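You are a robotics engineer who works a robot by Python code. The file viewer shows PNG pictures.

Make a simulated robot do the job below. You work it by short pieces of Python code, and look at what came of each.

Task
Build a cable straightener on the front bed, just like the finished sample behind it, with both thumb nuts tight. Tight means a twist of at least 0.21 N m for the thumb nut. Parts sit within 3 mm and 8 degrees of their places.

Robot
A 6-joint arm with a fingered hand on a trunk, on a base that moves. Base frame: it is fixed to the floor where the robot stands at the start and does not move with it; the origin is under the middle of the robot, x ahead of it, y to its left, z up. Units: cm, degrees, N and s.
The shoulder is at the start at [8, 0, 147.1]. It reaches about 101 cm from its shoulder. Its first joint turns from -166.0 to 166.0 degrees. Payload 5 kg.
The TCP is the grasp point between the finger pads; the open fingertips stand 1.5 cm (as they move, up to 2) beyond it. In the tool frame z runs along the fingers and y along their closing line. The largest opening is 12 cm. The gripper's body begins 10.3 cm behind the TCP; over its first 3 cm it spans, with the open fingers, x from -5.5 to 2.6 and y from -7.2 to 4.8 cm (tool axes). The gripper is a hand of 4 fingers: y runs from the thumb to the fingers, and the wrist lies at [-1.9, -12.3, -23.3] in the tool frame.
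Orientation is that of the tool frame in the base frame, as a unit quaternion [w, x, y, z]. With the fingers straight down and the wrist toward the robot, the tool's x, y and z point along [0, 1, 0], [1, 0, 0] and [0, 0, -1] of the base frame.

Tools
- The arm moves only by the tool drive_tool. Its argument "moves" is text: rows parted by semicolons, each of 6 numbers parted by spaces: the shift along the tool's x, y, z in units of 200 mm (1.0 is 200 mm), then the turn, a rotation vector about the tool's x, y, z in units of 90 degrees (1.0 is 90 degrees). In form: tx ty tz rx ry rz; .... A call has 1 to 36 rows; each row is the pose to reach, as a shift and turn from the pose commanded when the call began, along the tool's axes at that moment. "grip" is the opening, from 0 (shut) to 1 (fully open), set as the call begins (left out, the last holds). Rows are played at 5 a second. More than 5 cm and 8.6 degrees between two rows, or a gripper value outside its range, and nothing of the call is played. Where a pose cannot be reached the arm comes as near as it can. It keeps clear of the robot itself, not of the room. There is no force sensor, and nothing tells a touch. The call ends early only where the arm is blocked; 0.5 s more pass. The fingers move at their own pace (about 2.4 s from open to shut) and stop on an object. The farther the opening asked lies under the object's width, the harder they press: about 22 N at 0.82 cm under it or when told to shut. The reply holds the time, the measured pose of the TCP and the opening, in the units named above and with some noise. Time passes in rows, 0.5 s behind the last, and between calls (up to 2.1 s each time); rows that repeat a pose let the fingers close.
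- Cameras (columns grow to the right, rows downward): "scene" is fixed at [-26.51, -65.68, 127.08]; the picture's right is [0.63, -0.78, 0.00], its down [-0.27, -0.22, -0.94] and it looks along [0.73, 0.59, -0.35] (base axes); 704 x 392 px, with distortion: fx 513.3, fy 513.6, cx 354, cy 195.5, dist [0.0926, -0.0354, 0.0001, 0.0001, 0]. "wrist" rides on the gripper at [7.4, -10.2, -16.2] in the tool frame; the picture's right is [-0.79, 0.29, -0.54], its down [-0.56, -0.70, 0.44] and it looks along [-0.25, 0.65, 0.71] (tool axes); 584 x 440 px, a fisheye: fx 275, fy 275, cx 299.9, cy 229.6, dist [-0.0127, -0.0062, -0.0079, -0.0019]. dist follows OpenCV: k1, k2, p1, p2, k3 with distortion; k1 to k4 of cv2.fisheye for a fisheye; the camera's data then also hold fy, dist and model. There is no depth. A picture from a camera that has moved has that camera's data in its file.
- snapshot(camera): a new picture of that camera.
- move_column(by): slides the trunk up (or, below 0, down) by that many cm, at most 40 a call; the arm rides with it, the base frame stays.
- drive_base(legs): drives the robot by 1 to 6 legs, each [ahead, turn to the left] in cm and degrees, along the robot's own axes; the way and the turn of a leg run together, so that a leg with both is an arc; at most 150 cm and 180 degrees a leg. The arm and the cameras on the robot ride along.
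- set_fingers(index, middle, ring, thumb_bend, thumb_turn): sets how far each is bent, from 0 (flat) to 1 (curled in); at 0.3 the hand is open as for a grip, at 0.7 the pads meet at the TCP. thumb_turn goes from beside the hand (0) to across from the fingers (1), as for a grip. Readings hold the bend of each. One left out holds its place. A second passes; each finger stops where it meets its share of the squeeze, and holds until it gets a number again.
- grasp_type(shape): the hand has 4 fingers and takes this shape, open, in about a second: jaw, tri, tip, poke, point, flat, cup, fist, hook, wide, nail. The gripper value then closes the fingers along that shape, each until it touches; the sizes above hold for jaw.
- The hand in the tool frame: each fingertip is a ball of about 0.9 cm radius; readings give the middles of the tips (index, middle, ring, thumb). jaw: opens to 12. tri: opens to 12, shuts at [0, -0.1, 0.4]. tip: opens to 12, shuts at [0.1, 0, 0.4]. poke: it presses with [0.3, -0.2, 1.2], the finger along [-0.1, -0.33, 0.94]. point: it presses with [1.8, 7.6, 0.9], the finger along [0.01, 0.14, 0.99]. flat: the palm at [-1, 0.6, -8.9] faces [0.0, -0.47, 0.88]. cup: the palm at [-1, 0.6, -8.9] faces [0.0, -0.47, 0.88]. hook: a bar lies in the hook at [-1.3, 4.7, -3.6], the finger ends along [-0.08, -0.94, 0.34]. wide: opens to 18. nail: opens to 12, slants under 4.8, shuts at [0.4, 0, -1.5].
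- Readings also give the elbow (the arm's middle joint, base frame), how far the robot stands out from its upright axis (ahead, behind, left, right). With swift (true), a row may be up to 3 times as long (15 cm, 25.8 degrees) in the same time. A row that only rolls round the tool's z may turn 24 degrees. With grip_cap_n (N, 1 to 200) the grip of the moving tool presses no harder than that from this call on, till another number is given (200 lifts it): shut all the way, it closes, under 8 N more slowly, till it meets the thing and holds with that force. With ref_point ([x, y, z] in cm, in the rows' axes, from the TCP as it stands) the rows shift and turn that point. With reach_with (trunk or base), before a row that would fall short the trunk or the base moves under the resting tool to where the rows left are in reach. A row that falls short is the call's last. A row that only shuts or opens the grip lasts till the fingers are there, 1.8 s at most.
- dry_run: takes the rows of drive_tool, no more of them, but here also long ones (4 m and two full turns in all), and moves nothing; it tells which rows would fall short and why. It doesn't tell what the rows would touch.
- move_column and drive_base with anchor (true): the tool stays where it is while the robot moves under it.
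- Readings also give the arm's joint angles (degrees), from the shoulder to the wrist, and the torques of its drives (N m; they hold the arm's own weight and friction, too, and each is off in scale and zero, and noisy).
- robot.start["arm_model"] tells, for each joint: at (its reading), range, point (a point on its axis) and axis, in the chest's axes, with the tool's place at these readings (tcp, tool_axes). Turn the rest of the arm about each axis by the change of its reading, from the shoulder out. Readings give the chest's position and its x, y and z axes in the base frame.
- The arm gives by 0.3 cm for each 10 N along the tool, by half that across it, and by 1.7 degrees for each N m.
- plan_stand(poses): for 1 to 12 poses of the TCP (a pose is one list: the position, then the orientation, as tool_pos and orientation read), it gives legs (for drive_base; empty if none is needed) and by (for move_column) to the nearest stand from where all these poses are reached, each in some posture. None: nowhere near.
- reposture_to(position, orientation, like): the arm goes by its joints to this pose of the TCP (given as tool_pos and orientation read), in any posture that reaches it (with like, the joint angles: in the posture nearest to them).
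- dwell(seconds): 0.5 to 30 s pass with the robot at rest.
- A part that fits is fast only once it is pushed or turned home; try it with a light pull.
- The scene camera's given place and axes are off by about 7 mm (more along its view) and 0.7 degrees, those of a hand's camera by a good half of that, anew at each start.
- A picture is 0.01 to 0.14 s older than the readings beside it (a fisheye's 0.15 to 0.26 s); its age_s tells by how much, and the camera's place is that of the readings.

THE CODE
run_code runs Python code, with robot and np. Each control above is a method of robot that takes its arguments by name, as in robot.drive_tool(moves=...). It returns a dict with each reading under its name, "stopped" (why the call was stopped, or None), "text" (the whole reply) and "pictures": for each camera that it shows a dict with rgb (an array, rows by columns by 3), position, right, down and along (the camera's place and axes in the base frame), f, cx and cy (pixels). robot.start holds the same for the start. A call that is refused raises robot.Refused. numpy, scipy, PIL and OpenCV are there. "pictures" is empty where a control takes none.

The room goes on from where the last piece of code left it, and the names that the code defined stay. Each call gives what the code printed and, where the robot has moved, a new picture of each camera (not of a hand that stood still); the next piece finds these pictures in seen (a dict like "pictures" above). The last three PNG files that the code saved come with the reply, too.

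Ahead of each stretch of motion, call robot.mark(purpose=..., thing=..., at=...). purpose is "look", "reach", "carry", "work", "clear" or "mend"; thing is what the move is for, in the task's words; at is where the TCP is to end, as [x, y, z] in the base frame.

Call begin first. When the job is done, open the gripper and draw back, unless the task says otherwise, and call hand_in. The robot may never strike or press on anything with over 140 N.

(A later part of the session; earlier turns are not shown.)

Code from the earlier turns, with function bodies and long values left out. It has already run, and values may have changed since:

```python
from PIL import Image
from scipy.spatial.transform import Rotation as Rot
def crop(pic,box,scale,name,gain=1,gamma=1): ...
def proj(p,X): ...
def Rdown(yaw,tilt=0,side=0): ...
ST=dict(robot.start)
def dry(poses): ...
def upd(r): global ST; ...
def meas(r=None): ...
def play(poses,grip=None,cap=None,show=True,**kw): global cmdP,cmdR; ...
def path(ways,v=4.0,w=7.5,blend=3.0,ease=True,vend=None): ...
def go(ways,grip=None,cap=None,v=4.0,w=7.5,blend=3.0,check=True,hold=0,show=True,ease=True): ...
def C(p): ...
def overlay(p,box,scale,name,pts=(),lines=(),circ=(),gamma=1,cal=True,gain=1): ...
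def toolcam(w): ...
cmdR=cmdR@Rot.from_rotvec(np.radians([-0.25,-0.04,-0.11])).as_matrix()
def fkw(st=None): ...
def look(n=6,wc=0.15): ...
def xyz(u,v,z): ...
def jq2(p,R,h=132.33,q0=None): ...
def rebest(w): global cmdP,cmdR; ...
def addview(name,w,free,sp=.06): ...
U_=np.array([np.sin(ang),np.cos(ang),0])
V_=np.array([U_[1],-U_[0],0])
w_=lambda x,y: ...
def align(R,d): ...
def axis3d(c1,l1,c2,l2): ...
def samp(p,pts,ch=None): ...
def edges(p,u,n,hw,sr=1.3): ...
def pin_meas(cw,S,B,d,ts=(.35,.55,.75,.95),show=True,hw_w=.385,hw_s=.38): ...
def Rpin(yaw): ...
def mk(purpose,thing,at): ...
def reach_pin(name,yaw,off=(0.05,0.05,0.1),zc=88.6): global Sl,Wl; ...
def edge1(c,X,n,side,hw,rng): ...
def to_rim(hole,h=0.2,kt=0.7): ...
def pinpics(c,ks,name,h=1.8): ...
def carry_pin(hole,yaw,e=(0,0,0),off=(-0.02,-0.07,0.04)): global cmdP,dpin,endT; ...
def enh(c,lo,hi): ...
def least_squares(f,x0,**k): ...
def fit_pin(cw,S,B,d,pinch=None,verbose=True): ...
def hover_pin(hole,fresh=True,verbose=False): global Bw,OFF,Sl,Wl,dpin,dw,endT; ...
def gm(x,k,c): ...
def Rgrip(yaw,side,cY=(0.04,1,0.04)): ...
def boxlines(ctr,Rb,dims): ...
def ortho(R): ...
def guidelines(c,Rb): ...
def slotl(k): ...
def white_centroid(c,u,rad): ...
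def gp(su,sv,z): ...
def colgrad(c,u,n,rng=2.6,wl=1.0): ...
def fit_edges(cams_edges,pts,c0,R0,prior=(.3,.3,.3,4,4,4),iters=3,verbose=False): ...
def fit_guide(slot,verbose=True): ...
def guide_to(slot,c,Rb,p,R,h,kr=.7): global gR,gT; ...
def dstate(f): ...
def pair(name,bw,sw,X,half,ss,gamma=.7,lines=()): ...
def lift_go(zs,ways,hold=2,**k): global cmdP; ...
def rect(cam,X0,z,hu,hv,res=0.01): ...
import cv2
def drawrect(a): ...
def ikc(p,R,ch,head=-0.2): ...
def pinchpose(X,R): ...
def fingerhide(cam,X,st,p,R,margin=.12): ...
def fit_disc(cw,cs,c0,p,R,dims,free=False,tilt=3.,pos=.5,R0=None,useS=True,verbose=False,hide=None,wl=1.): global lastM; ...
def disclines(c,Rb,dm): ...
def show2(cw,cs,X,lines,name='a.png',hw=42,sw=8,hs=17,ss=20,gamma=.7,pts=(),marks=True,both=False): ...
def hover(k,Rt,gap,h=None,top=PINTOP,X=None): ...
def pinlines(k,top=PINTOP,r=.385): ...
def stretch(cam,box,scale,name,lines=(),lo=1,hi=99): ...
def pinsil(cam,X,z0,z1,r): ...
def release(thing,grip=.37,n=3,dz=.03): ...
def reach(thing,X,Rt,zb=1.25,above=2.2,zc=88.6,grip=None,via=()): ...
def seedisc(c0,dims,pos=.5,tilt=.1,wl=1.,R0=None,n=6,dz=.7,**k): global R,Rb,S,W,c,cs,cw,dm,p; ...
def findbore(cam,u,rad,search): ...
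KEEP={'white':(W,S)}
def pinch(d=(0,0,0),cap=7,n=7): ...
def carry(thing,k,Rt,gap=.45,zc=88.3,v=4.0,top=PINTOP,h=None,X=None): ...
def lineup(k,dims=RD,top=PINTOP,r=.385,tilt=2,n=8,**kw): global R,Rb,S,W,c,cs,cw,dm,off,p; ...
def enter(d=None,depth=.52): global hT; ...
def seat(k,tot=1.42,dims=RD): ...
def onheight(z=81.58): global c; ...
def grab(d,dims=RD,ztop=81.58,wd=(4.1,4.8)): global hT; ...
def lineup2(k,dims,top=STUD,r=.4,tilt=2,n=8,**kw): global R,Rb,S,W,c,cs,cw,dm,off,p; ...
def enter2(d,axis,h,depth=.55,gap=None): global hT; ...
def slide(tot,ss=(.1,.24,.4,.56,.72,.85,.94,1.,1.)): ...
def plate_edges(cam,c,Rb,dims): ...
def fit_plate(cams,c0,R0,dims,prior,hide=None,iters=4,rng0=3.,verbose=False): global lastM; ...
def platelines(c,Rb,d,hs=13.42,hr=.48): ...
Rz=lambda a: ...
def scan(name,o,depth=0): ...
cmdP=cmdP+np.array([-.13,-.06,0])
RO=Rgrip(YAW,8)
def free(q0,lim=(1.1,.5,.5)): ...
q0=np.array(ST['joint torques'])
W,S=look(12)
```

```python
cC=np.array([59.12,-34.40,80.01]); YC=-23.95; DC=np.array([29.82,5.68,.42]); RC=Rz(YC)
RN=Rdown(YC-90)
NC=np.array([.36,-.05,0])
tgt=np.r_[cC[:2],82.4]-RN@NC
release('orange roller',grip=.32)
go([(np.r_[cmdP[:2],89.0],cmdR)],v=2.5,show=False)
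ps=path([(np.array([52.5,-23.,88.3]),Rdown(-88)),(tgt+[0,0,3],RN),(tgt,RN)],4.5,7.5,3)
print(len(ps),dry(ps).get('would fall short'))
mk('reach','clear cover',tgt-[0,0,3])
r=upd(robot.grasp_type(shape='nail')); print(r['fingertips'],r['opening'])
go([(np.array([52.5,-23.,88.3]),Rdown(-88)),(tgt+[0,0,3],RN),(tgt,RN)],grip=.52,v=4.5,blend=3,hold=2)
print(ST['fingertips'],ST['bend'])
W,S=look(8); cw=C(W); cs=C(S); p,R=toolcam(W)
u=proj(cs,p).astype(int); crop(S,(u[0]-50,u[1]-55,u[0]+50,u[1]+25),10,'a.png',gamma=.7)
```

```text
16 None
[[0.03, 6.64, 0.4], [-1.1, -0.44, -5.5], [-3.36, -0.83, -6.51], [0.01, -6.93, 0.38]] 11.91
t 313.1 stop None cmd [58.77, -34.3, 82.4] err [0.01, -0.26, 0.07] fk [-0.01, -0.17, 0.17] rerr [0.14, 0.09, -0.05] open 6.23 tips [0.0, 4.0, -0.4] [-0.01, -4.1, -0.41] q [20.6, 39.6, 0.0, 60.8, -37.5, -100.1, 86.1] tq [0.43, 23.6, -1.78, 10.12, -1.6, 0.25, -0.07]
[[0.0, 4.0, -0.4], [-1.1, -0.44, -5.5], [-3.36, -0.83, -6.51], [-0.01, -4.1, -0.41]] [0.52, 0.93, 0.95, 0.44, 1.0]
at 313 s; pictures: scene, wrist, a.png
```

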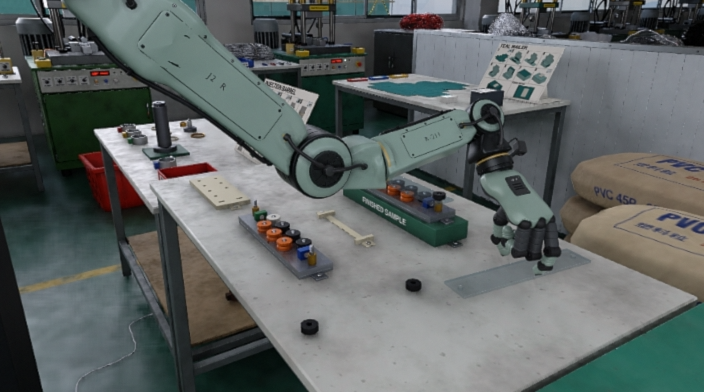

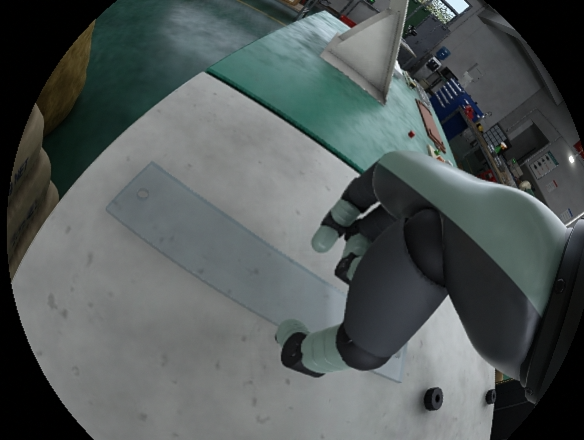

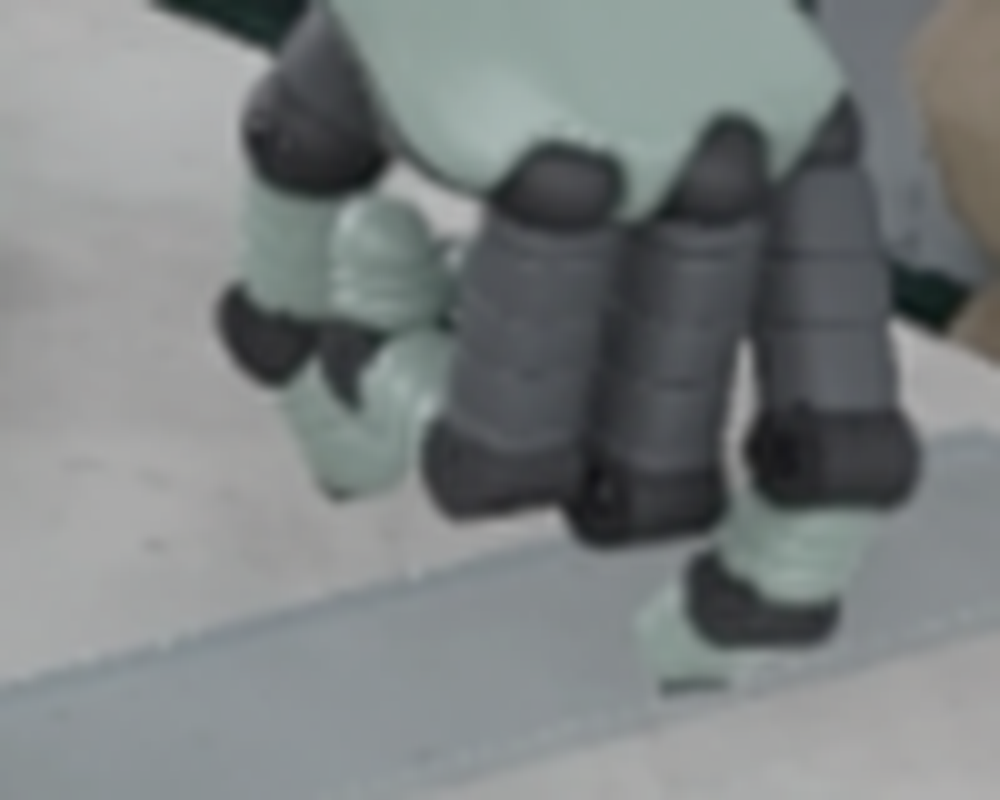

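```python
def handmask(W):
    a=W['rgbf']; m=np.zeros(a.shape[:2],np.uint8)
    cv2.fillPoly(m,[np.array([(305,250),(312,222),(345,185),(380,148),(440,150),(584,200),(584,440),(505,410),(445,310),(400,362),(370,378),(325,382),(278,372),(272,335),(285,314),(310,320),(340,318),(342,285),(330,275),(333,258)],np.int32)],1)
    return cv2.dilate(m,np.ones((5,5),np.uint8))>0
HM=handmask(W)
hideW=lambda cam,X,u: cam['model']=='fisheye' and HM[int(u[1]),int(u[0])]
c_,R_,d_=fit_plate([cw],cC,RC,DC,np.array([1,1,.001,.01,.01,1,.02,.02,.001]),iters=4,rng0=3,hide=hideW)
im=overlay(cw,(95,150,420,400),4,'a.png',lines=platelines(c_,R_,d_),cal=False)
print('in tool',R.T@(c_-p),'true-cmd',p-cmdP, 'yaw err',np.degrees(Rot.from_matrix(R@RN.T).as_rotvec()))
```

```text
plate [ 59.05 -34.43  80.01] yaw -24.0 pitch 0.0 roll -0.0 dims [29.81  5.73  0.42] sd [0.01 0.01 0.   0.01 0.01 0.07 0.02 0.02 0.  ] n 45 rms 0.69
in tool [ 0.24  -0.143  2.477] true-cmd [-0.006 -0.167  0.086] yaw err [ 0.082 -0.081  0.027]
at 313 s; pictures: a.png
```

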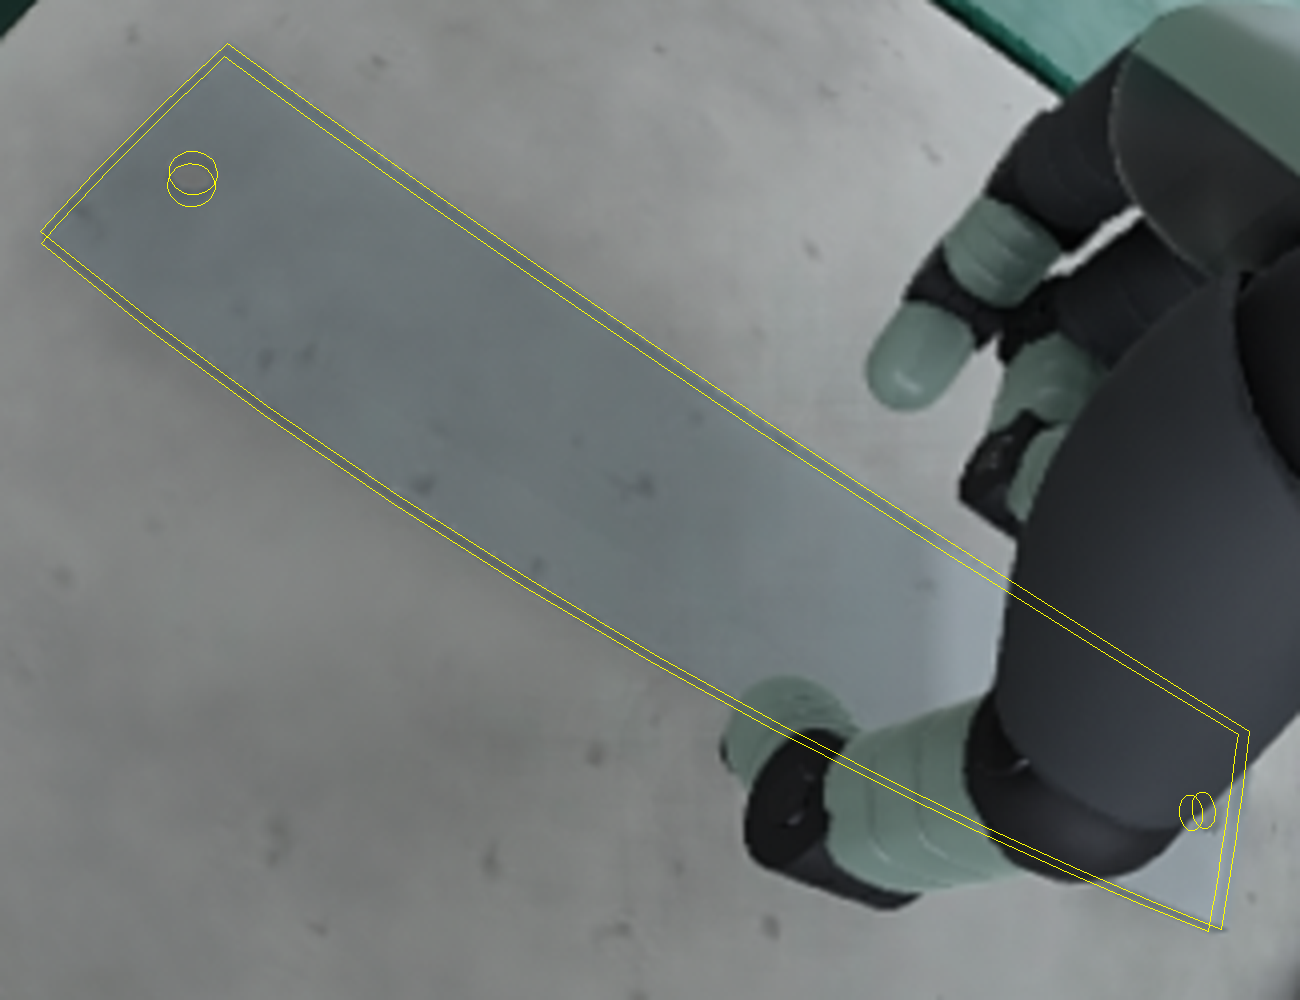

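```python
p1=cmdP+cmdR@np.array([.08,-.08,0])
go([(np.r_[p1[:2],80.3],cmdR)],grip=.47,v=.8,hold=2)
print(ST['fingertips'],ST['bend'])
def coverpics(name='a.png',lines=(),n=6):
    global W,S,cw,cs,p,R
    W,S=look(n); cw=C(W); cs=C(S); p,R=toolcam(W)
    i1=overlay(cw,(262,222,362,372),5,name,gamma=.7,lines=lines,cal=False); u=proj(cs,p).astype(int); i2=overlay(cs,(u[0]-35,u[1]-35,u[0]+35,u[1]+27),12,name,gamma=.7,lines=lines,cal=False)
    im=Image.new('RGB',(i1.width+i2.width,750)); im.paste(i1,(0,0)); im.paste(i2,(i1.width,0)); im.save(name)
coverpics()
c_,R_,d_=fit_plate([cw],cC,RC,DC,np.array([1,1,.001,.01,.01,1,.02,.02,.001]),iters=4,rng0=3,hide=hideW); print('in tool',R.T@(c_-p))
```

```text
t 314.6 stop None cmd [58.88, -34.26, 80.3] err [-0.04, -0.2, 0.05] fk [-0.06, -0.13, 0.13] rerr [0.14, 0.09, -0.05] open 5.63 tips [0.12, 3.73, -0.82] [0.05, -3.79, -0.91] q [20.5, 39.5, 0.0, 57.4, -37.2, -97.4, 88.4] tq [1.03, 24.03, -2.16, 10.48, -1.54, 0.18, -0.06]
[[0.12, 3.73, -0.82], [-1.23, -0.41, -5.59], [-3.29, -0.8, -6.6], [0.05, -3.79, -0.91]] [0.57, 0.93, 0.95, 0.42, 1.0]
plate [ 58.99 -34.45  80.01] yaw -23.98 pitch -0.0 roll -0.0 dims [29.87  5.72  0.42] sd [0.02 0.01 0.   0.01 0.01 0.07 0.04 0.02 0.  ] n 46 rms 0.76
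in tool [ 0.164 -0.003  0.369]
at 315 s; pictures: scene, wrist, a.png
```

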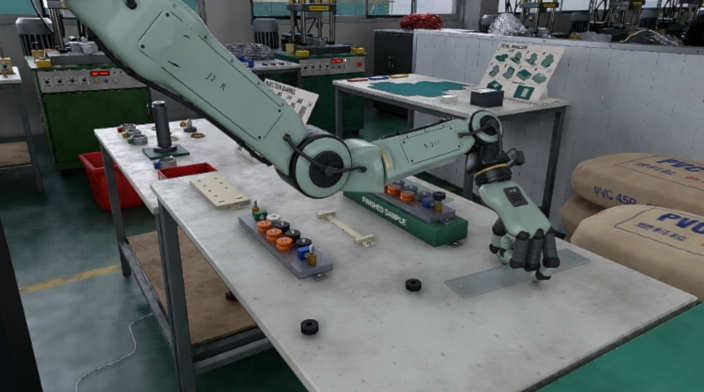

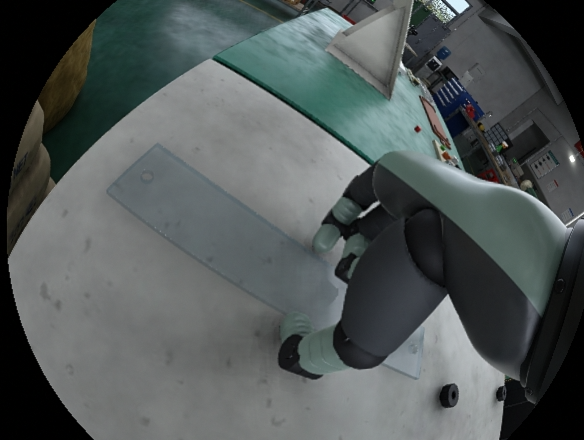

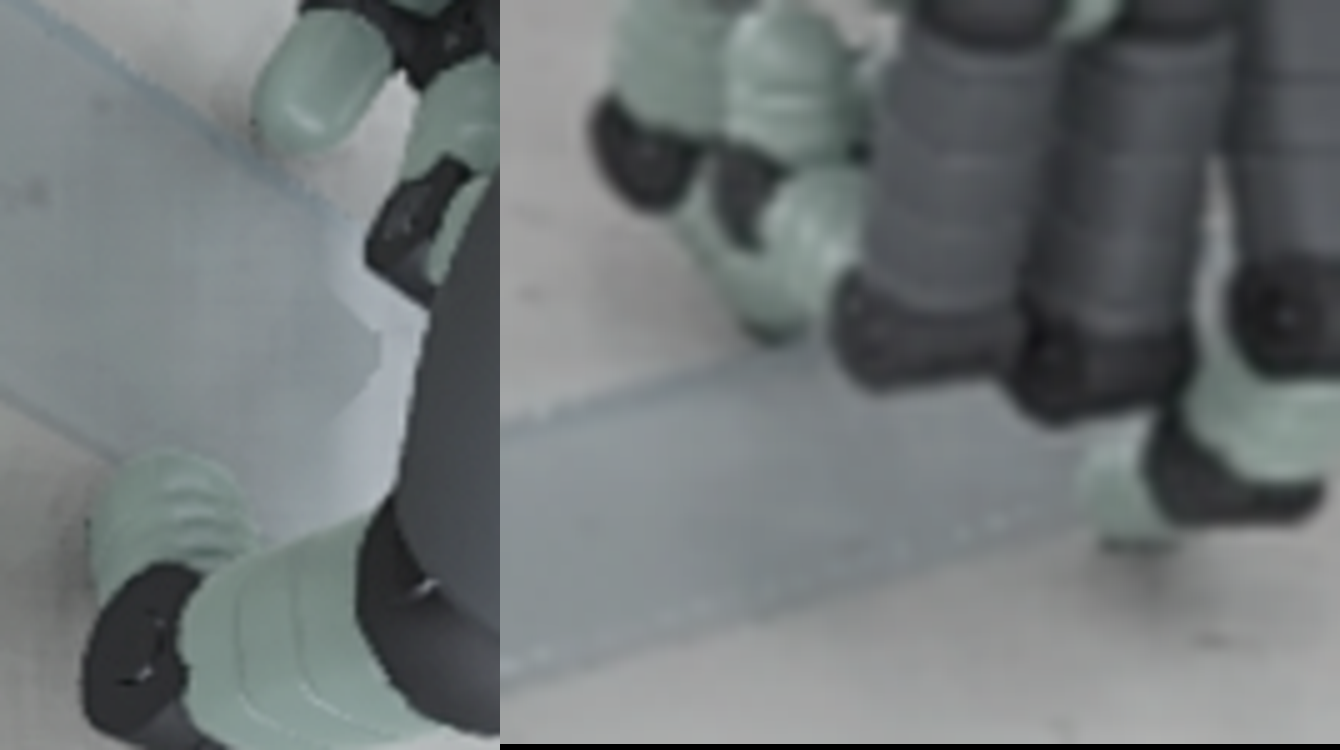

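```python
p0=cmdP.copy()
dstate(lambda:play([(np.r_[p0[:2],z],cmdR) for z in (80.05,79.85,79.7,79.62,79.62)]))
print(ST['fingertips'],ST['bend'])
coverpics()
```

```text
t 315.9 stop None cmd [58.88, -34.26, 79.62] err [0.01, -0.23, 0.6] fk [0.08, -0.12, 0.56] rerr [-0.04, 0.36, -0.05] open 5.59 tips [0.1, 3.72, -0.9] [0.01, -3.81, -0.96] q [20.4, 39.6, 0.0, 56.8, -37.2, -96.9, 88.9] tq [1.17, 18.27, -2.15, 7.19, -0.26, 0.63, -0.08]
tips moved [[-0.02, -0.01, -0.08], [-0.04, -0.02, -0.05]] dtq [ 0.14 -5.76  0.01 -3.29  1.28  0.45 -0.02]
[[0.1, 3.72, -0.9], [-1.23, -0.41, -5.59], [-3.29, -0.8, -6.6], [0.01, -3.81, -0.96]] [0.57, 0.93, 0.95, 0.41, 1.0]
at 316 s; pictures: scene, wrist, a.png
```

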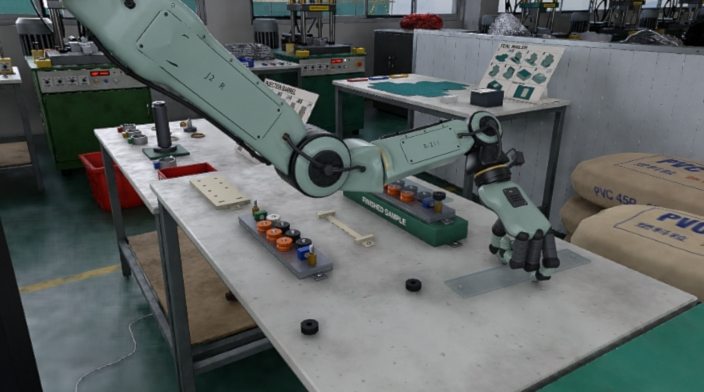

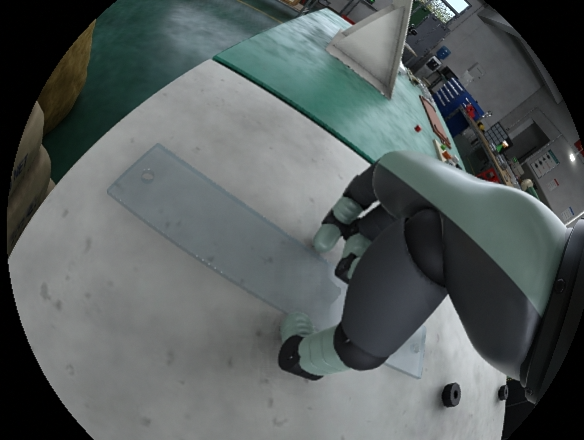

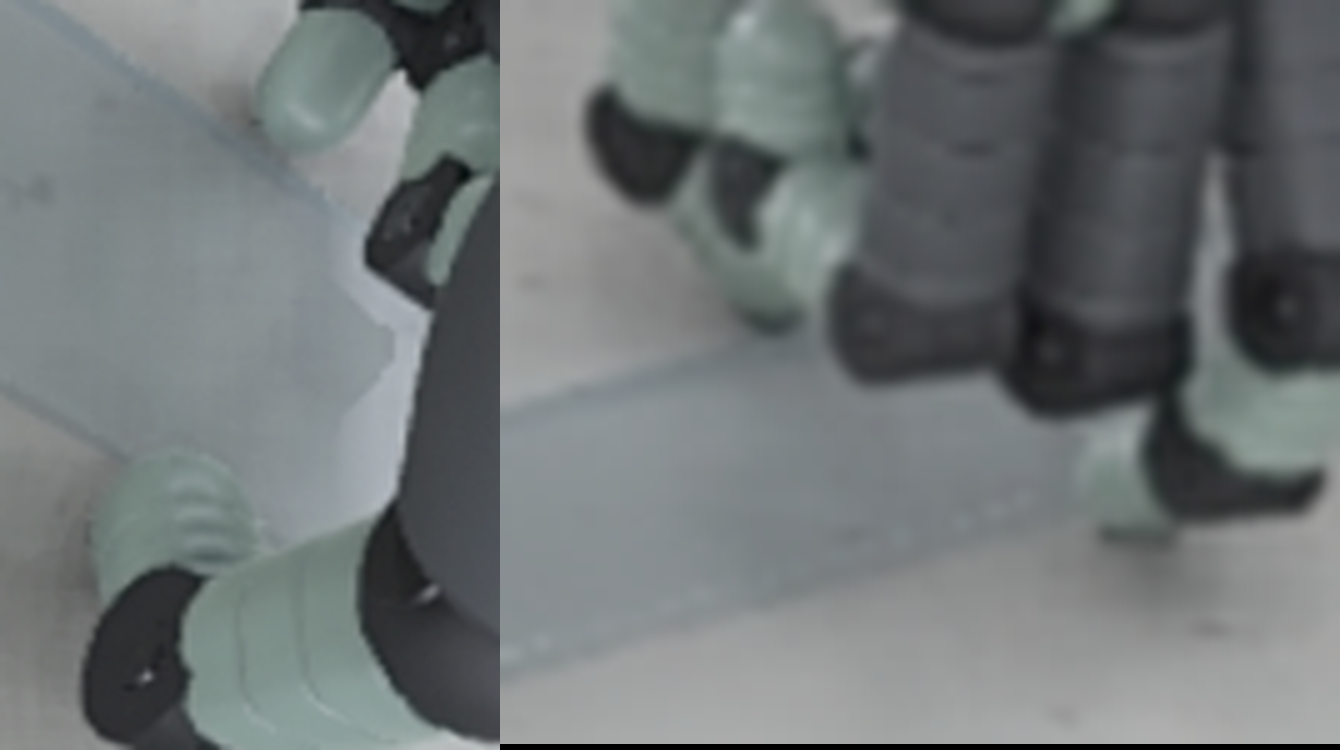

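```python
p0=cmdP.copy()
dstate(lambda:play([(p0+[0,0,-z],cmdR) for z in (.05,.12,.18,.22,.22,.22)],grip=0,cap=7))
print(ST['fingertips'],ST['bend'])
coverpics()
c_,R_,d_=fit_plate([cw],cC,RC,DC,np.array([1,1,.001,.01,.01,1,.02,.02,.001]),iters=4,rng0=3,hide=hideW); print('in tool',R.T@(c_-p))
```

```text
t 317.3 stop None cmd [58.88, -34.26, 79.4] err [0.18, -0.03, 0.08] fk [0.04, -0.04, 0.24] rerr [0.02, 0.11, -0.05] open 5.0 tips [0.25, 3.23, -1.42] [0.19, -3.47, -1.45] q [20.4, 39.6, 0.0, 56.1, -37.1, -96.4, 89.2] tq [0.68, 21.79, -1.81, 8.24, -0.94, 0.26, -0.08]
tips moved [[0.15, -0.49, -0.52], [0.18, 0.34, -0.49]] dtq [-0.49  3.52  0.34  1.05 -0.68 -0.37  0.  ]
[[0.25, 3.23, -1.42], [-1.23, -0.39, -6.39], [-3.3, -0.72, -7.22], [0.19, -3.47, -1.45]] [0.63, 0.97, 0.99, 0.42, 1.0]
plate [ 59.04 -34.33  80.01] yaw -23.9 pitch 0.0 roll -0.0 dims [29.82  5.68  0.42] sd [0.01 0.01 0.   0.01 0.01 0.09 0.02 0.01 0.  ] n 47 rms 0.86
in tool [ 0.103 -0.009 -0.427]
at 317 s; pictures: scene, wrist, a.png
```

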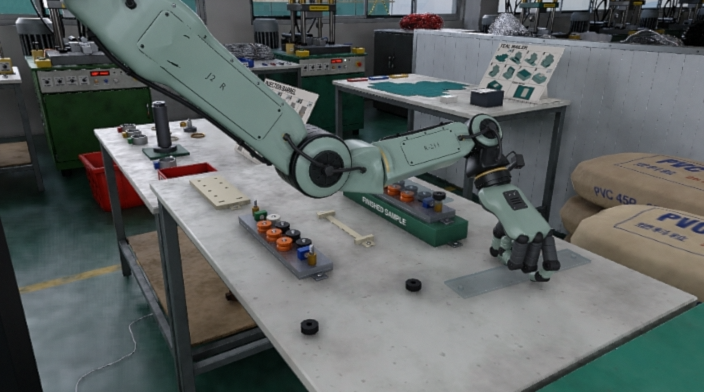

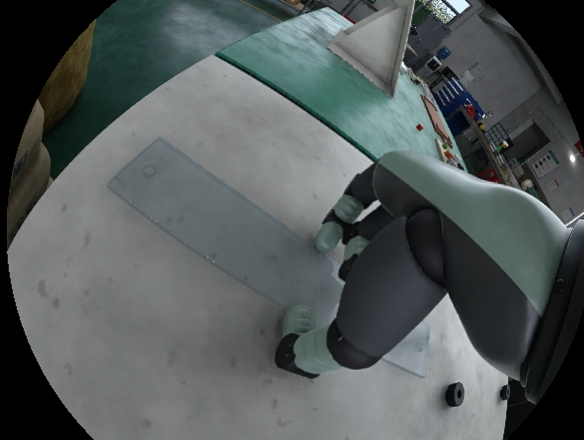

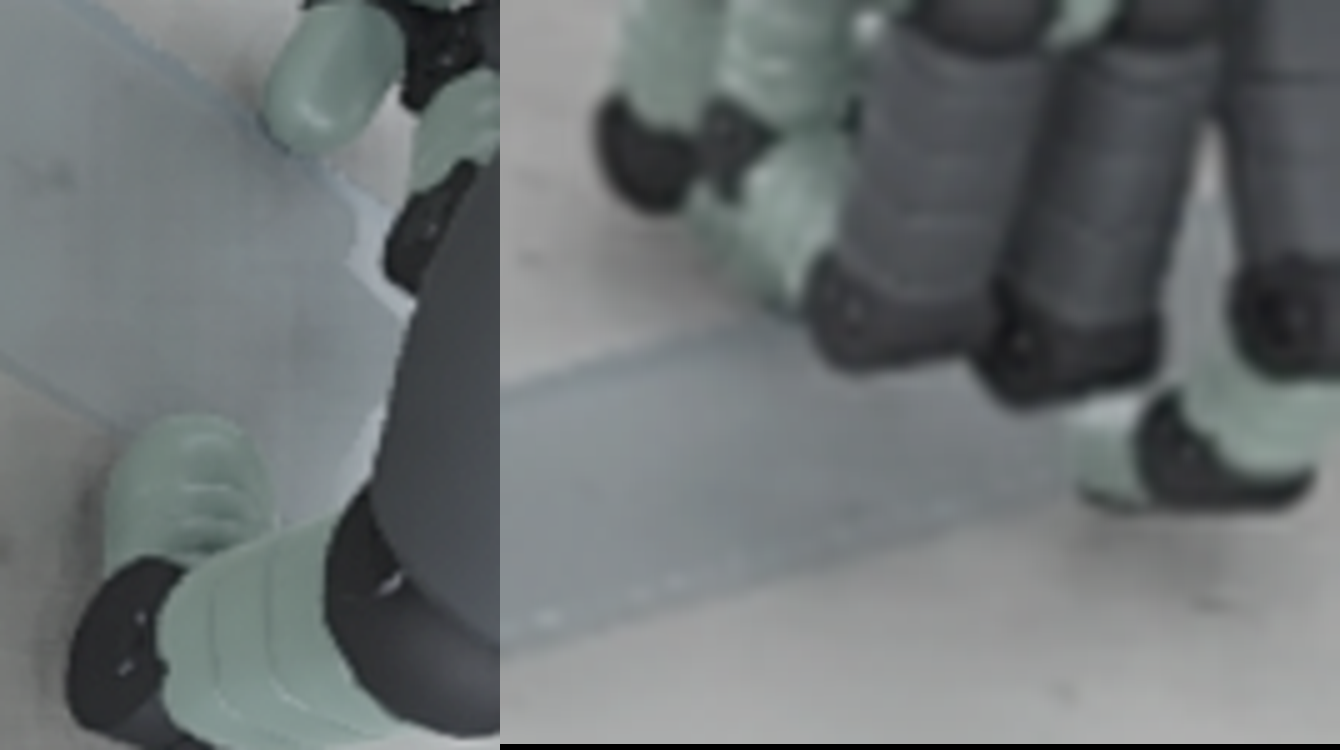

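```python
hC=R.T@(c_-p); hRC=R.T@R_
mk('carry','clear cover',[39.3,7.8,83.3])
p0=cmdP.copy()
dstate(lambda:play([(p0+[0,0,z],cmdR) for z in (.3,.7,1.15,1.45,1.45,1.45)]))
coverpics()
HM2=HM.copy()
def hideC(cam,X,u):
    if cam['model']=='fisheye': return HM[int(u[1]),int(u[0])]
    return np.linalg.norm(u-proj(cam,p+[0,0,2]))<32
c_,R_,d_=fit_plate([cw],p+R@hC,R@hRC,DC,np.array([.3,.3,.8,2,2,1,.02,.02,.001]),iters=4,rng0=4,hide=hideC); print('in tool',R.T@(c_-p))
overlay(cw,(95,125,440,390),3.5,'b.png',lines=platelines(c_,R_,d_),cal=False); overlay(cs,(435,232,600,305),8,'c.png',lines=platelines(c_,R_,d_),cal=False)
```

```text
t 318.8 stop None cmd [58.88, -34.26, 80.85] err [-0.13, -0.12, 0.12] fk [-0.07, -0.21, 0.16] rerr [0.11, -0.02, -0.05] open 5.01 tips [0.29, 3.33, -1.46] [0.28, -3.47, -1.38] q [20.5, 39.6, 0.0, 58.4, -37.3, -98.3, 87.7] tq [1.25, 24.92, -1.85, 10.51, -1.67, 0.04, -0.07]
tips moved [[0.04, 0.1, -0.04], [0.09, 0.0, 0.07]] dtq [ 0.57  3.13 -0.04  2.27 -0.73 -0.22  0.01]
plate [ 59.23 -34.9   80.55] yaw -24.01 pitch -2.93 roll -3.48 dims [29.82  5.68  0.42] sd [0.07 0.07 0.05 0.84 0.51 0.24 0.02 0.02 0.  ] n 39 rms 0.81
in tool [0.579 0.302 0.416]
at 319 s; pictures: scene, wrist, a.png, b.png, c.png
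```

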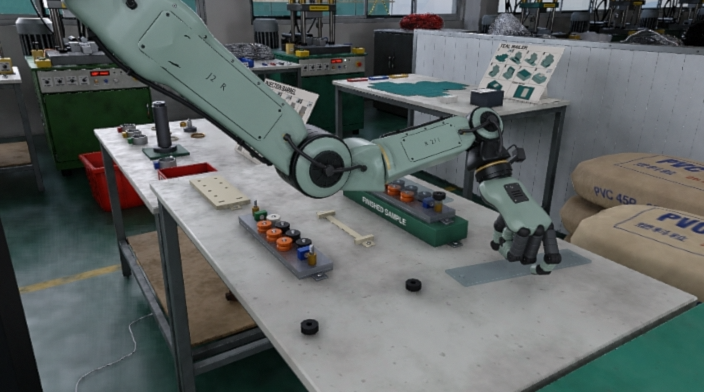

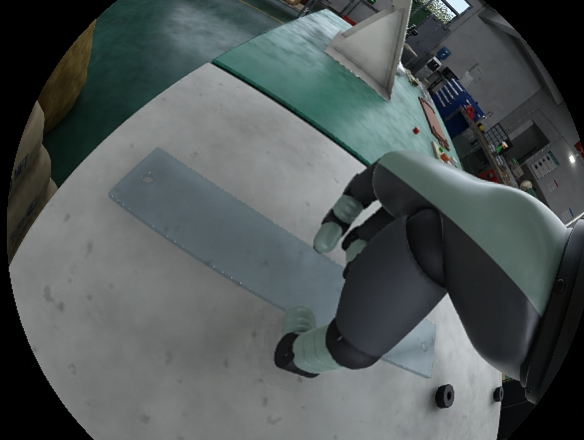

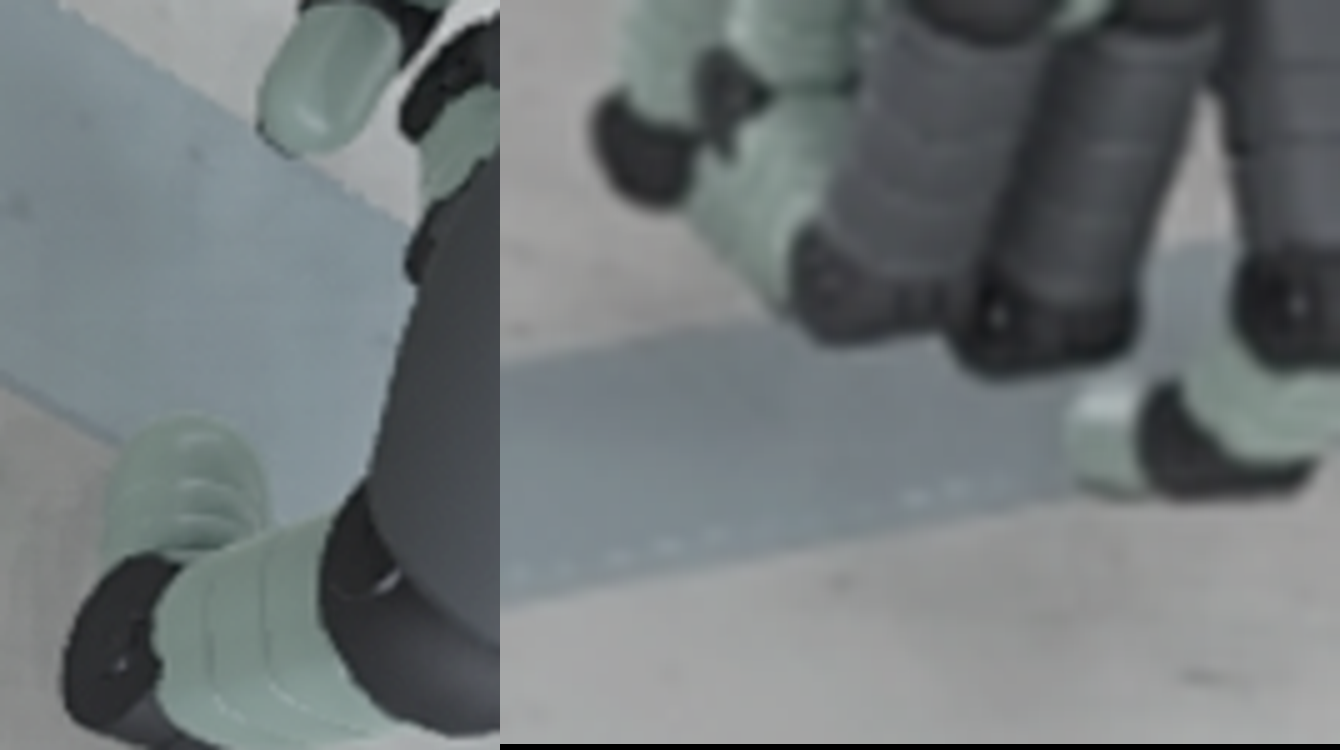

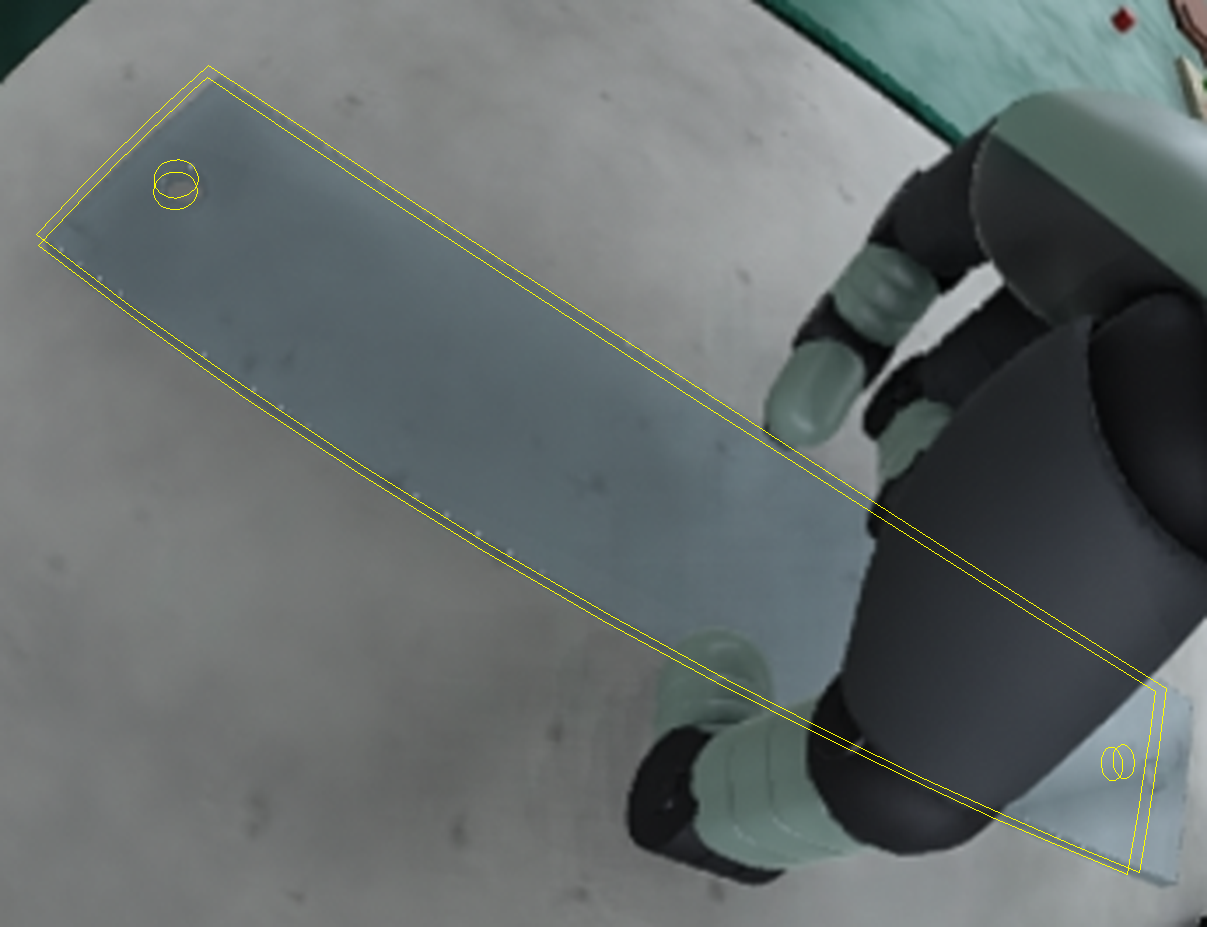

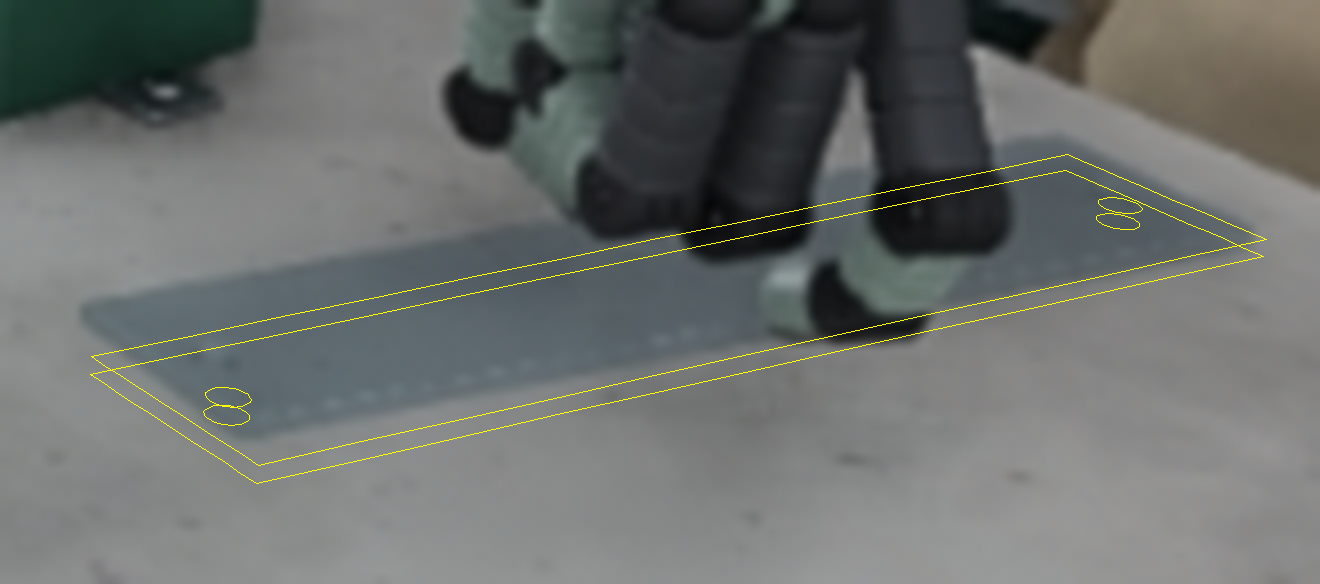

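```python
Ry=lambda a:Rot.from_euler('y',a,degrees=True).as_matrix()
HM=np.zeros((440,584),np.uint8)
cv2.fillPoly(HM,[np.array([(311,243),(318,222),(345,185),(380,148),(440,150),(584,200),(584,440),(505,410),(445,310),(415,332),(385,362),(365,372),(325,374),(310,379),(274,366),(275,340),(282,322),(288,306),(305,304),(316,316),(318,328),(334,322),(343,282),(340,258),(318,255)],np.int32)],1)
HM=cv2.dilate(HM,np.ones((5,5),np.uint8))>0
def hideC(cam,X,u):
    if cam['model']=='fisheye': return HM[int(u[1]),int(u[0])]
    return 492<u[0]<562 and u[1]<282
c_,R_,d_=fit_plate([cw,cs],p+R@hC,R@hRC@Ry(5),DC,np.array([.3,.3,.5,3,3,1,.02,.02,.001]),iters=5,rng0=4,hide=hideC); print('in tool',R.T@(c_-p),'ends z',c_[2]+14.9*R_[2,0],c_[2]-14.9*R_[2,0])
overlay(cw,(95,125,450,390),3.5,'b.png',lines=platelines(c_,R_,d_),cal=False); overlay(cs,(435,232,600,305),8,'c.png',lines=platelines(c_,R_,d_),cal=False); print(ST['fingertips'],ST['bend'])
```

```text
plate [ 59.04 -34.43  81.2 ] yaw -24.61 pitch -4.2 roll -0.3 dims [29.72  5.68  0.42] sd [0.02 0.02 0.02 0.31 0.1  0.07 0.04 0.01 0.  ] n 78 rms 1.07
in tool [ 0.211 -0.06  -0.227] ends z 80.10728195569251 82.2902312917698
[[0.29, 3.33, -1.46], [-1.1, -0.21, -6.9], [-3.29, -0.51, -7.84], [0.28, -3.47, -1.38]] [0.63, 1.0, 1.0, 0.43, 1.0]
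at 319 s; pictures: b.png, c.png
```

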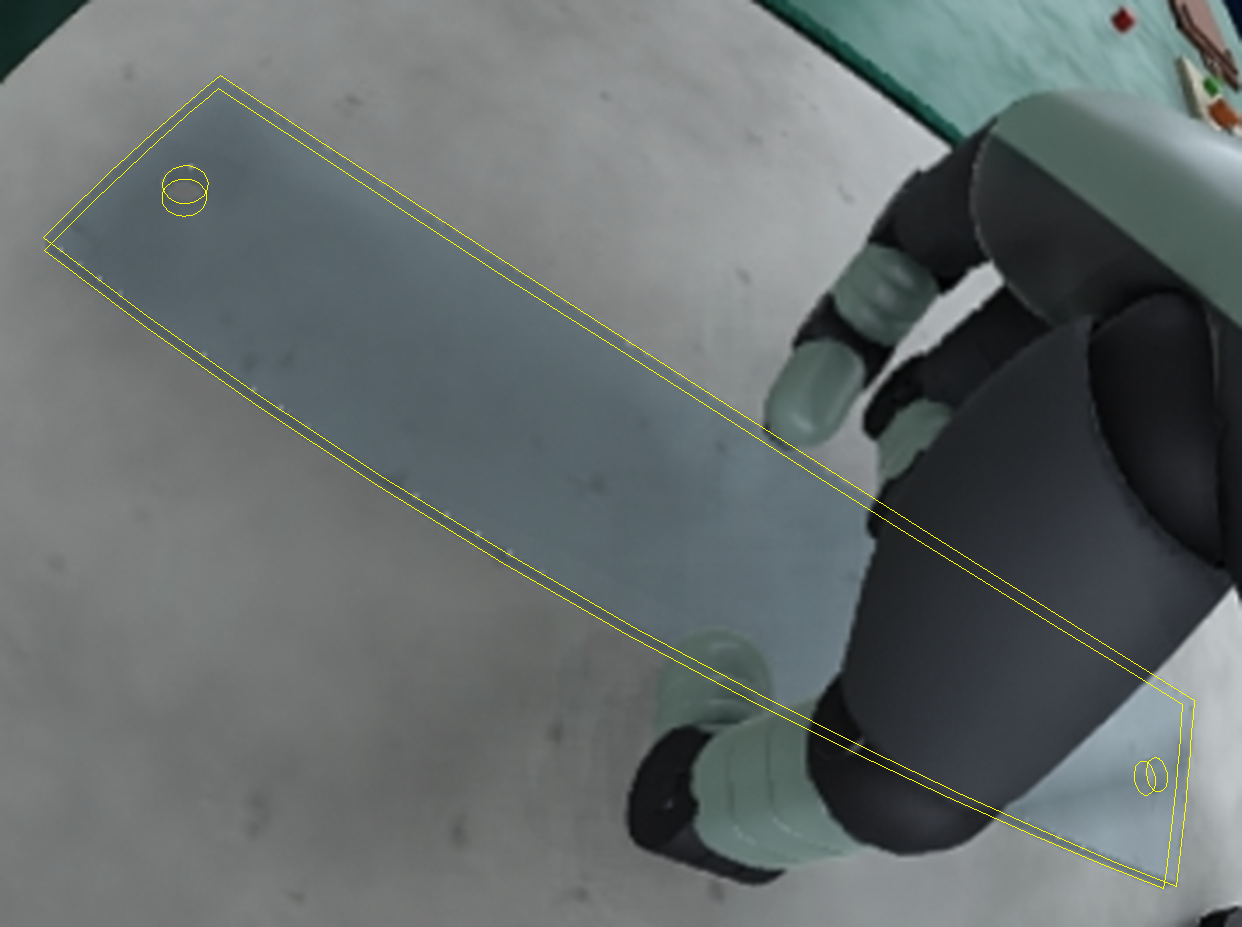

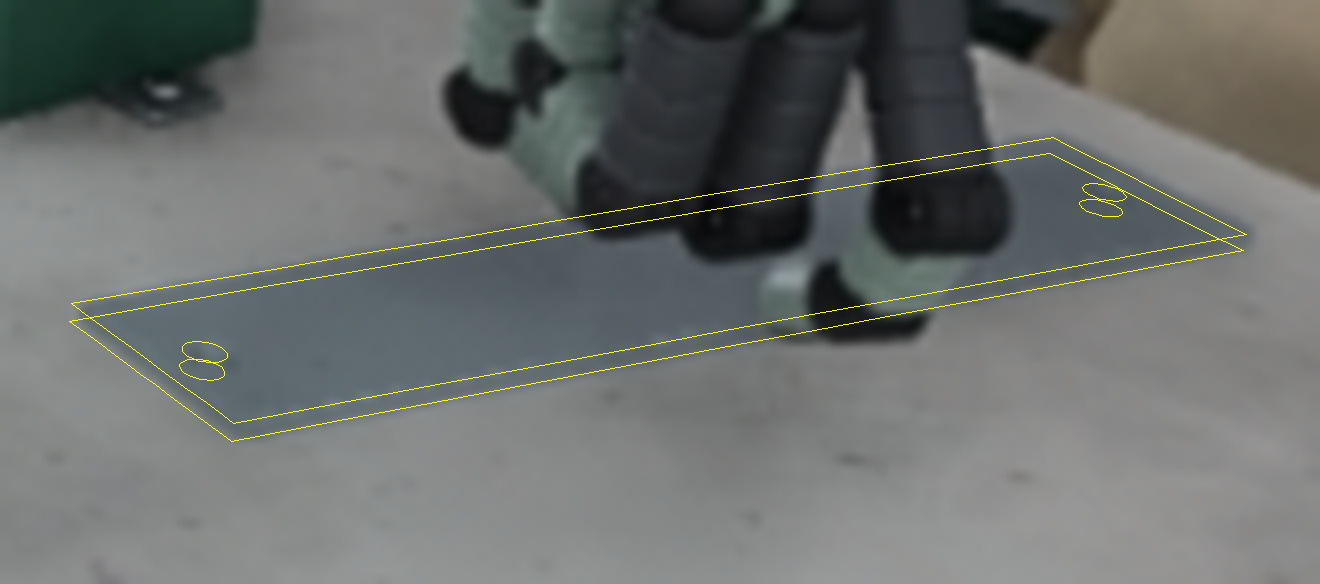

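```python
p0=cmdP.copy()
mk('mend','clear cover',np.r_[(p0+cmdR[:,0]*1.1)[:2],79.4])
play([(np.r_[p0[:2],z],cmdR) for z in (80.4,80.0,79.75,79.62)])
p1=p0+cmdR[:,0]*1.1
play([(np.r_[p0[:2],80.15],cmdR),(np.r_[(p0*.7+p1*.3)[:2],80.35],cmdR),(np.r_[(p0*.15+p1*.85)[:2],80.35],cmdR),(np.r_[p1[:2],80.1],cmdR),(np.r_[p1[:2],79.85],cmdR),(np.r_[p1[:2],79.72],cmdR),(np.r_[p1[:2],79.72],cmdR)],grip=.465)
print(ST['fingertips'])
coverpics()
HM1=handmask(W)
c_,R_,d_=fit_plate([cw],cC,RC,DC,np.array([1,1,.001,.01,.01,1,.02,.02,.001]),iters=4,rng0=3,hide=lambda cam,X,u:HM1[int(u[1]),int(u[0])]); print('in tool',R.T@(c_-p))
```

```text
t 319.7 stop None cmd [58.88, -34.26, 79.62] err [0.08, -0.09, 0.14] fk [-0.05, -0.06, 0.22] rerr [0.14, 0.09, -0.05] open 5.01 tips [0.29, 3.33, -1.46] [0.28, -3.47, -1.38] q [20.4, 39.5, 0.0, 56.6, -37.1, -96.8, 88.9] tq [0.21, 22.5, -2.06, 9.36, -1.21, 0.4, 0.01]
t 321.5 stop None cmd [59.88, -34.71, 79.72] err [0.01, 0.01, 0.48] fk [-0.04, 0.01, 0.37] rerr [-0.06, 0.25, -0.16] open 5.54 tips [0.09, 3.68, -0.91] [-0.02, -3.73, -1.03] q [20.4, 41.8, 0.0, 52.6, -37.2, -95.4, 90.0] tq [0.53, 18.87, -1.78, 7.45, -0.15, 0.14, -0.15]
[[0.09, 3.68, -0.91], [-1.16, -0.45, -5.69], [-3.3, -0.81, -6.7], [-0.02, -3.73, -1.03]]
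plate [ 58.93 -34.4   80.01] yaw -23.69 pitch 0.0 roll 0.0 dims [29.82  5.67  0.42] sd [0.01 0.02 0.   0.01 0.01 0.12 0.02 0.02 0.  ] n 47 rms 0.92
in tool [-0.978  0.084  0.061]
at 322 s; pictures: scene, wrist, a.png
```

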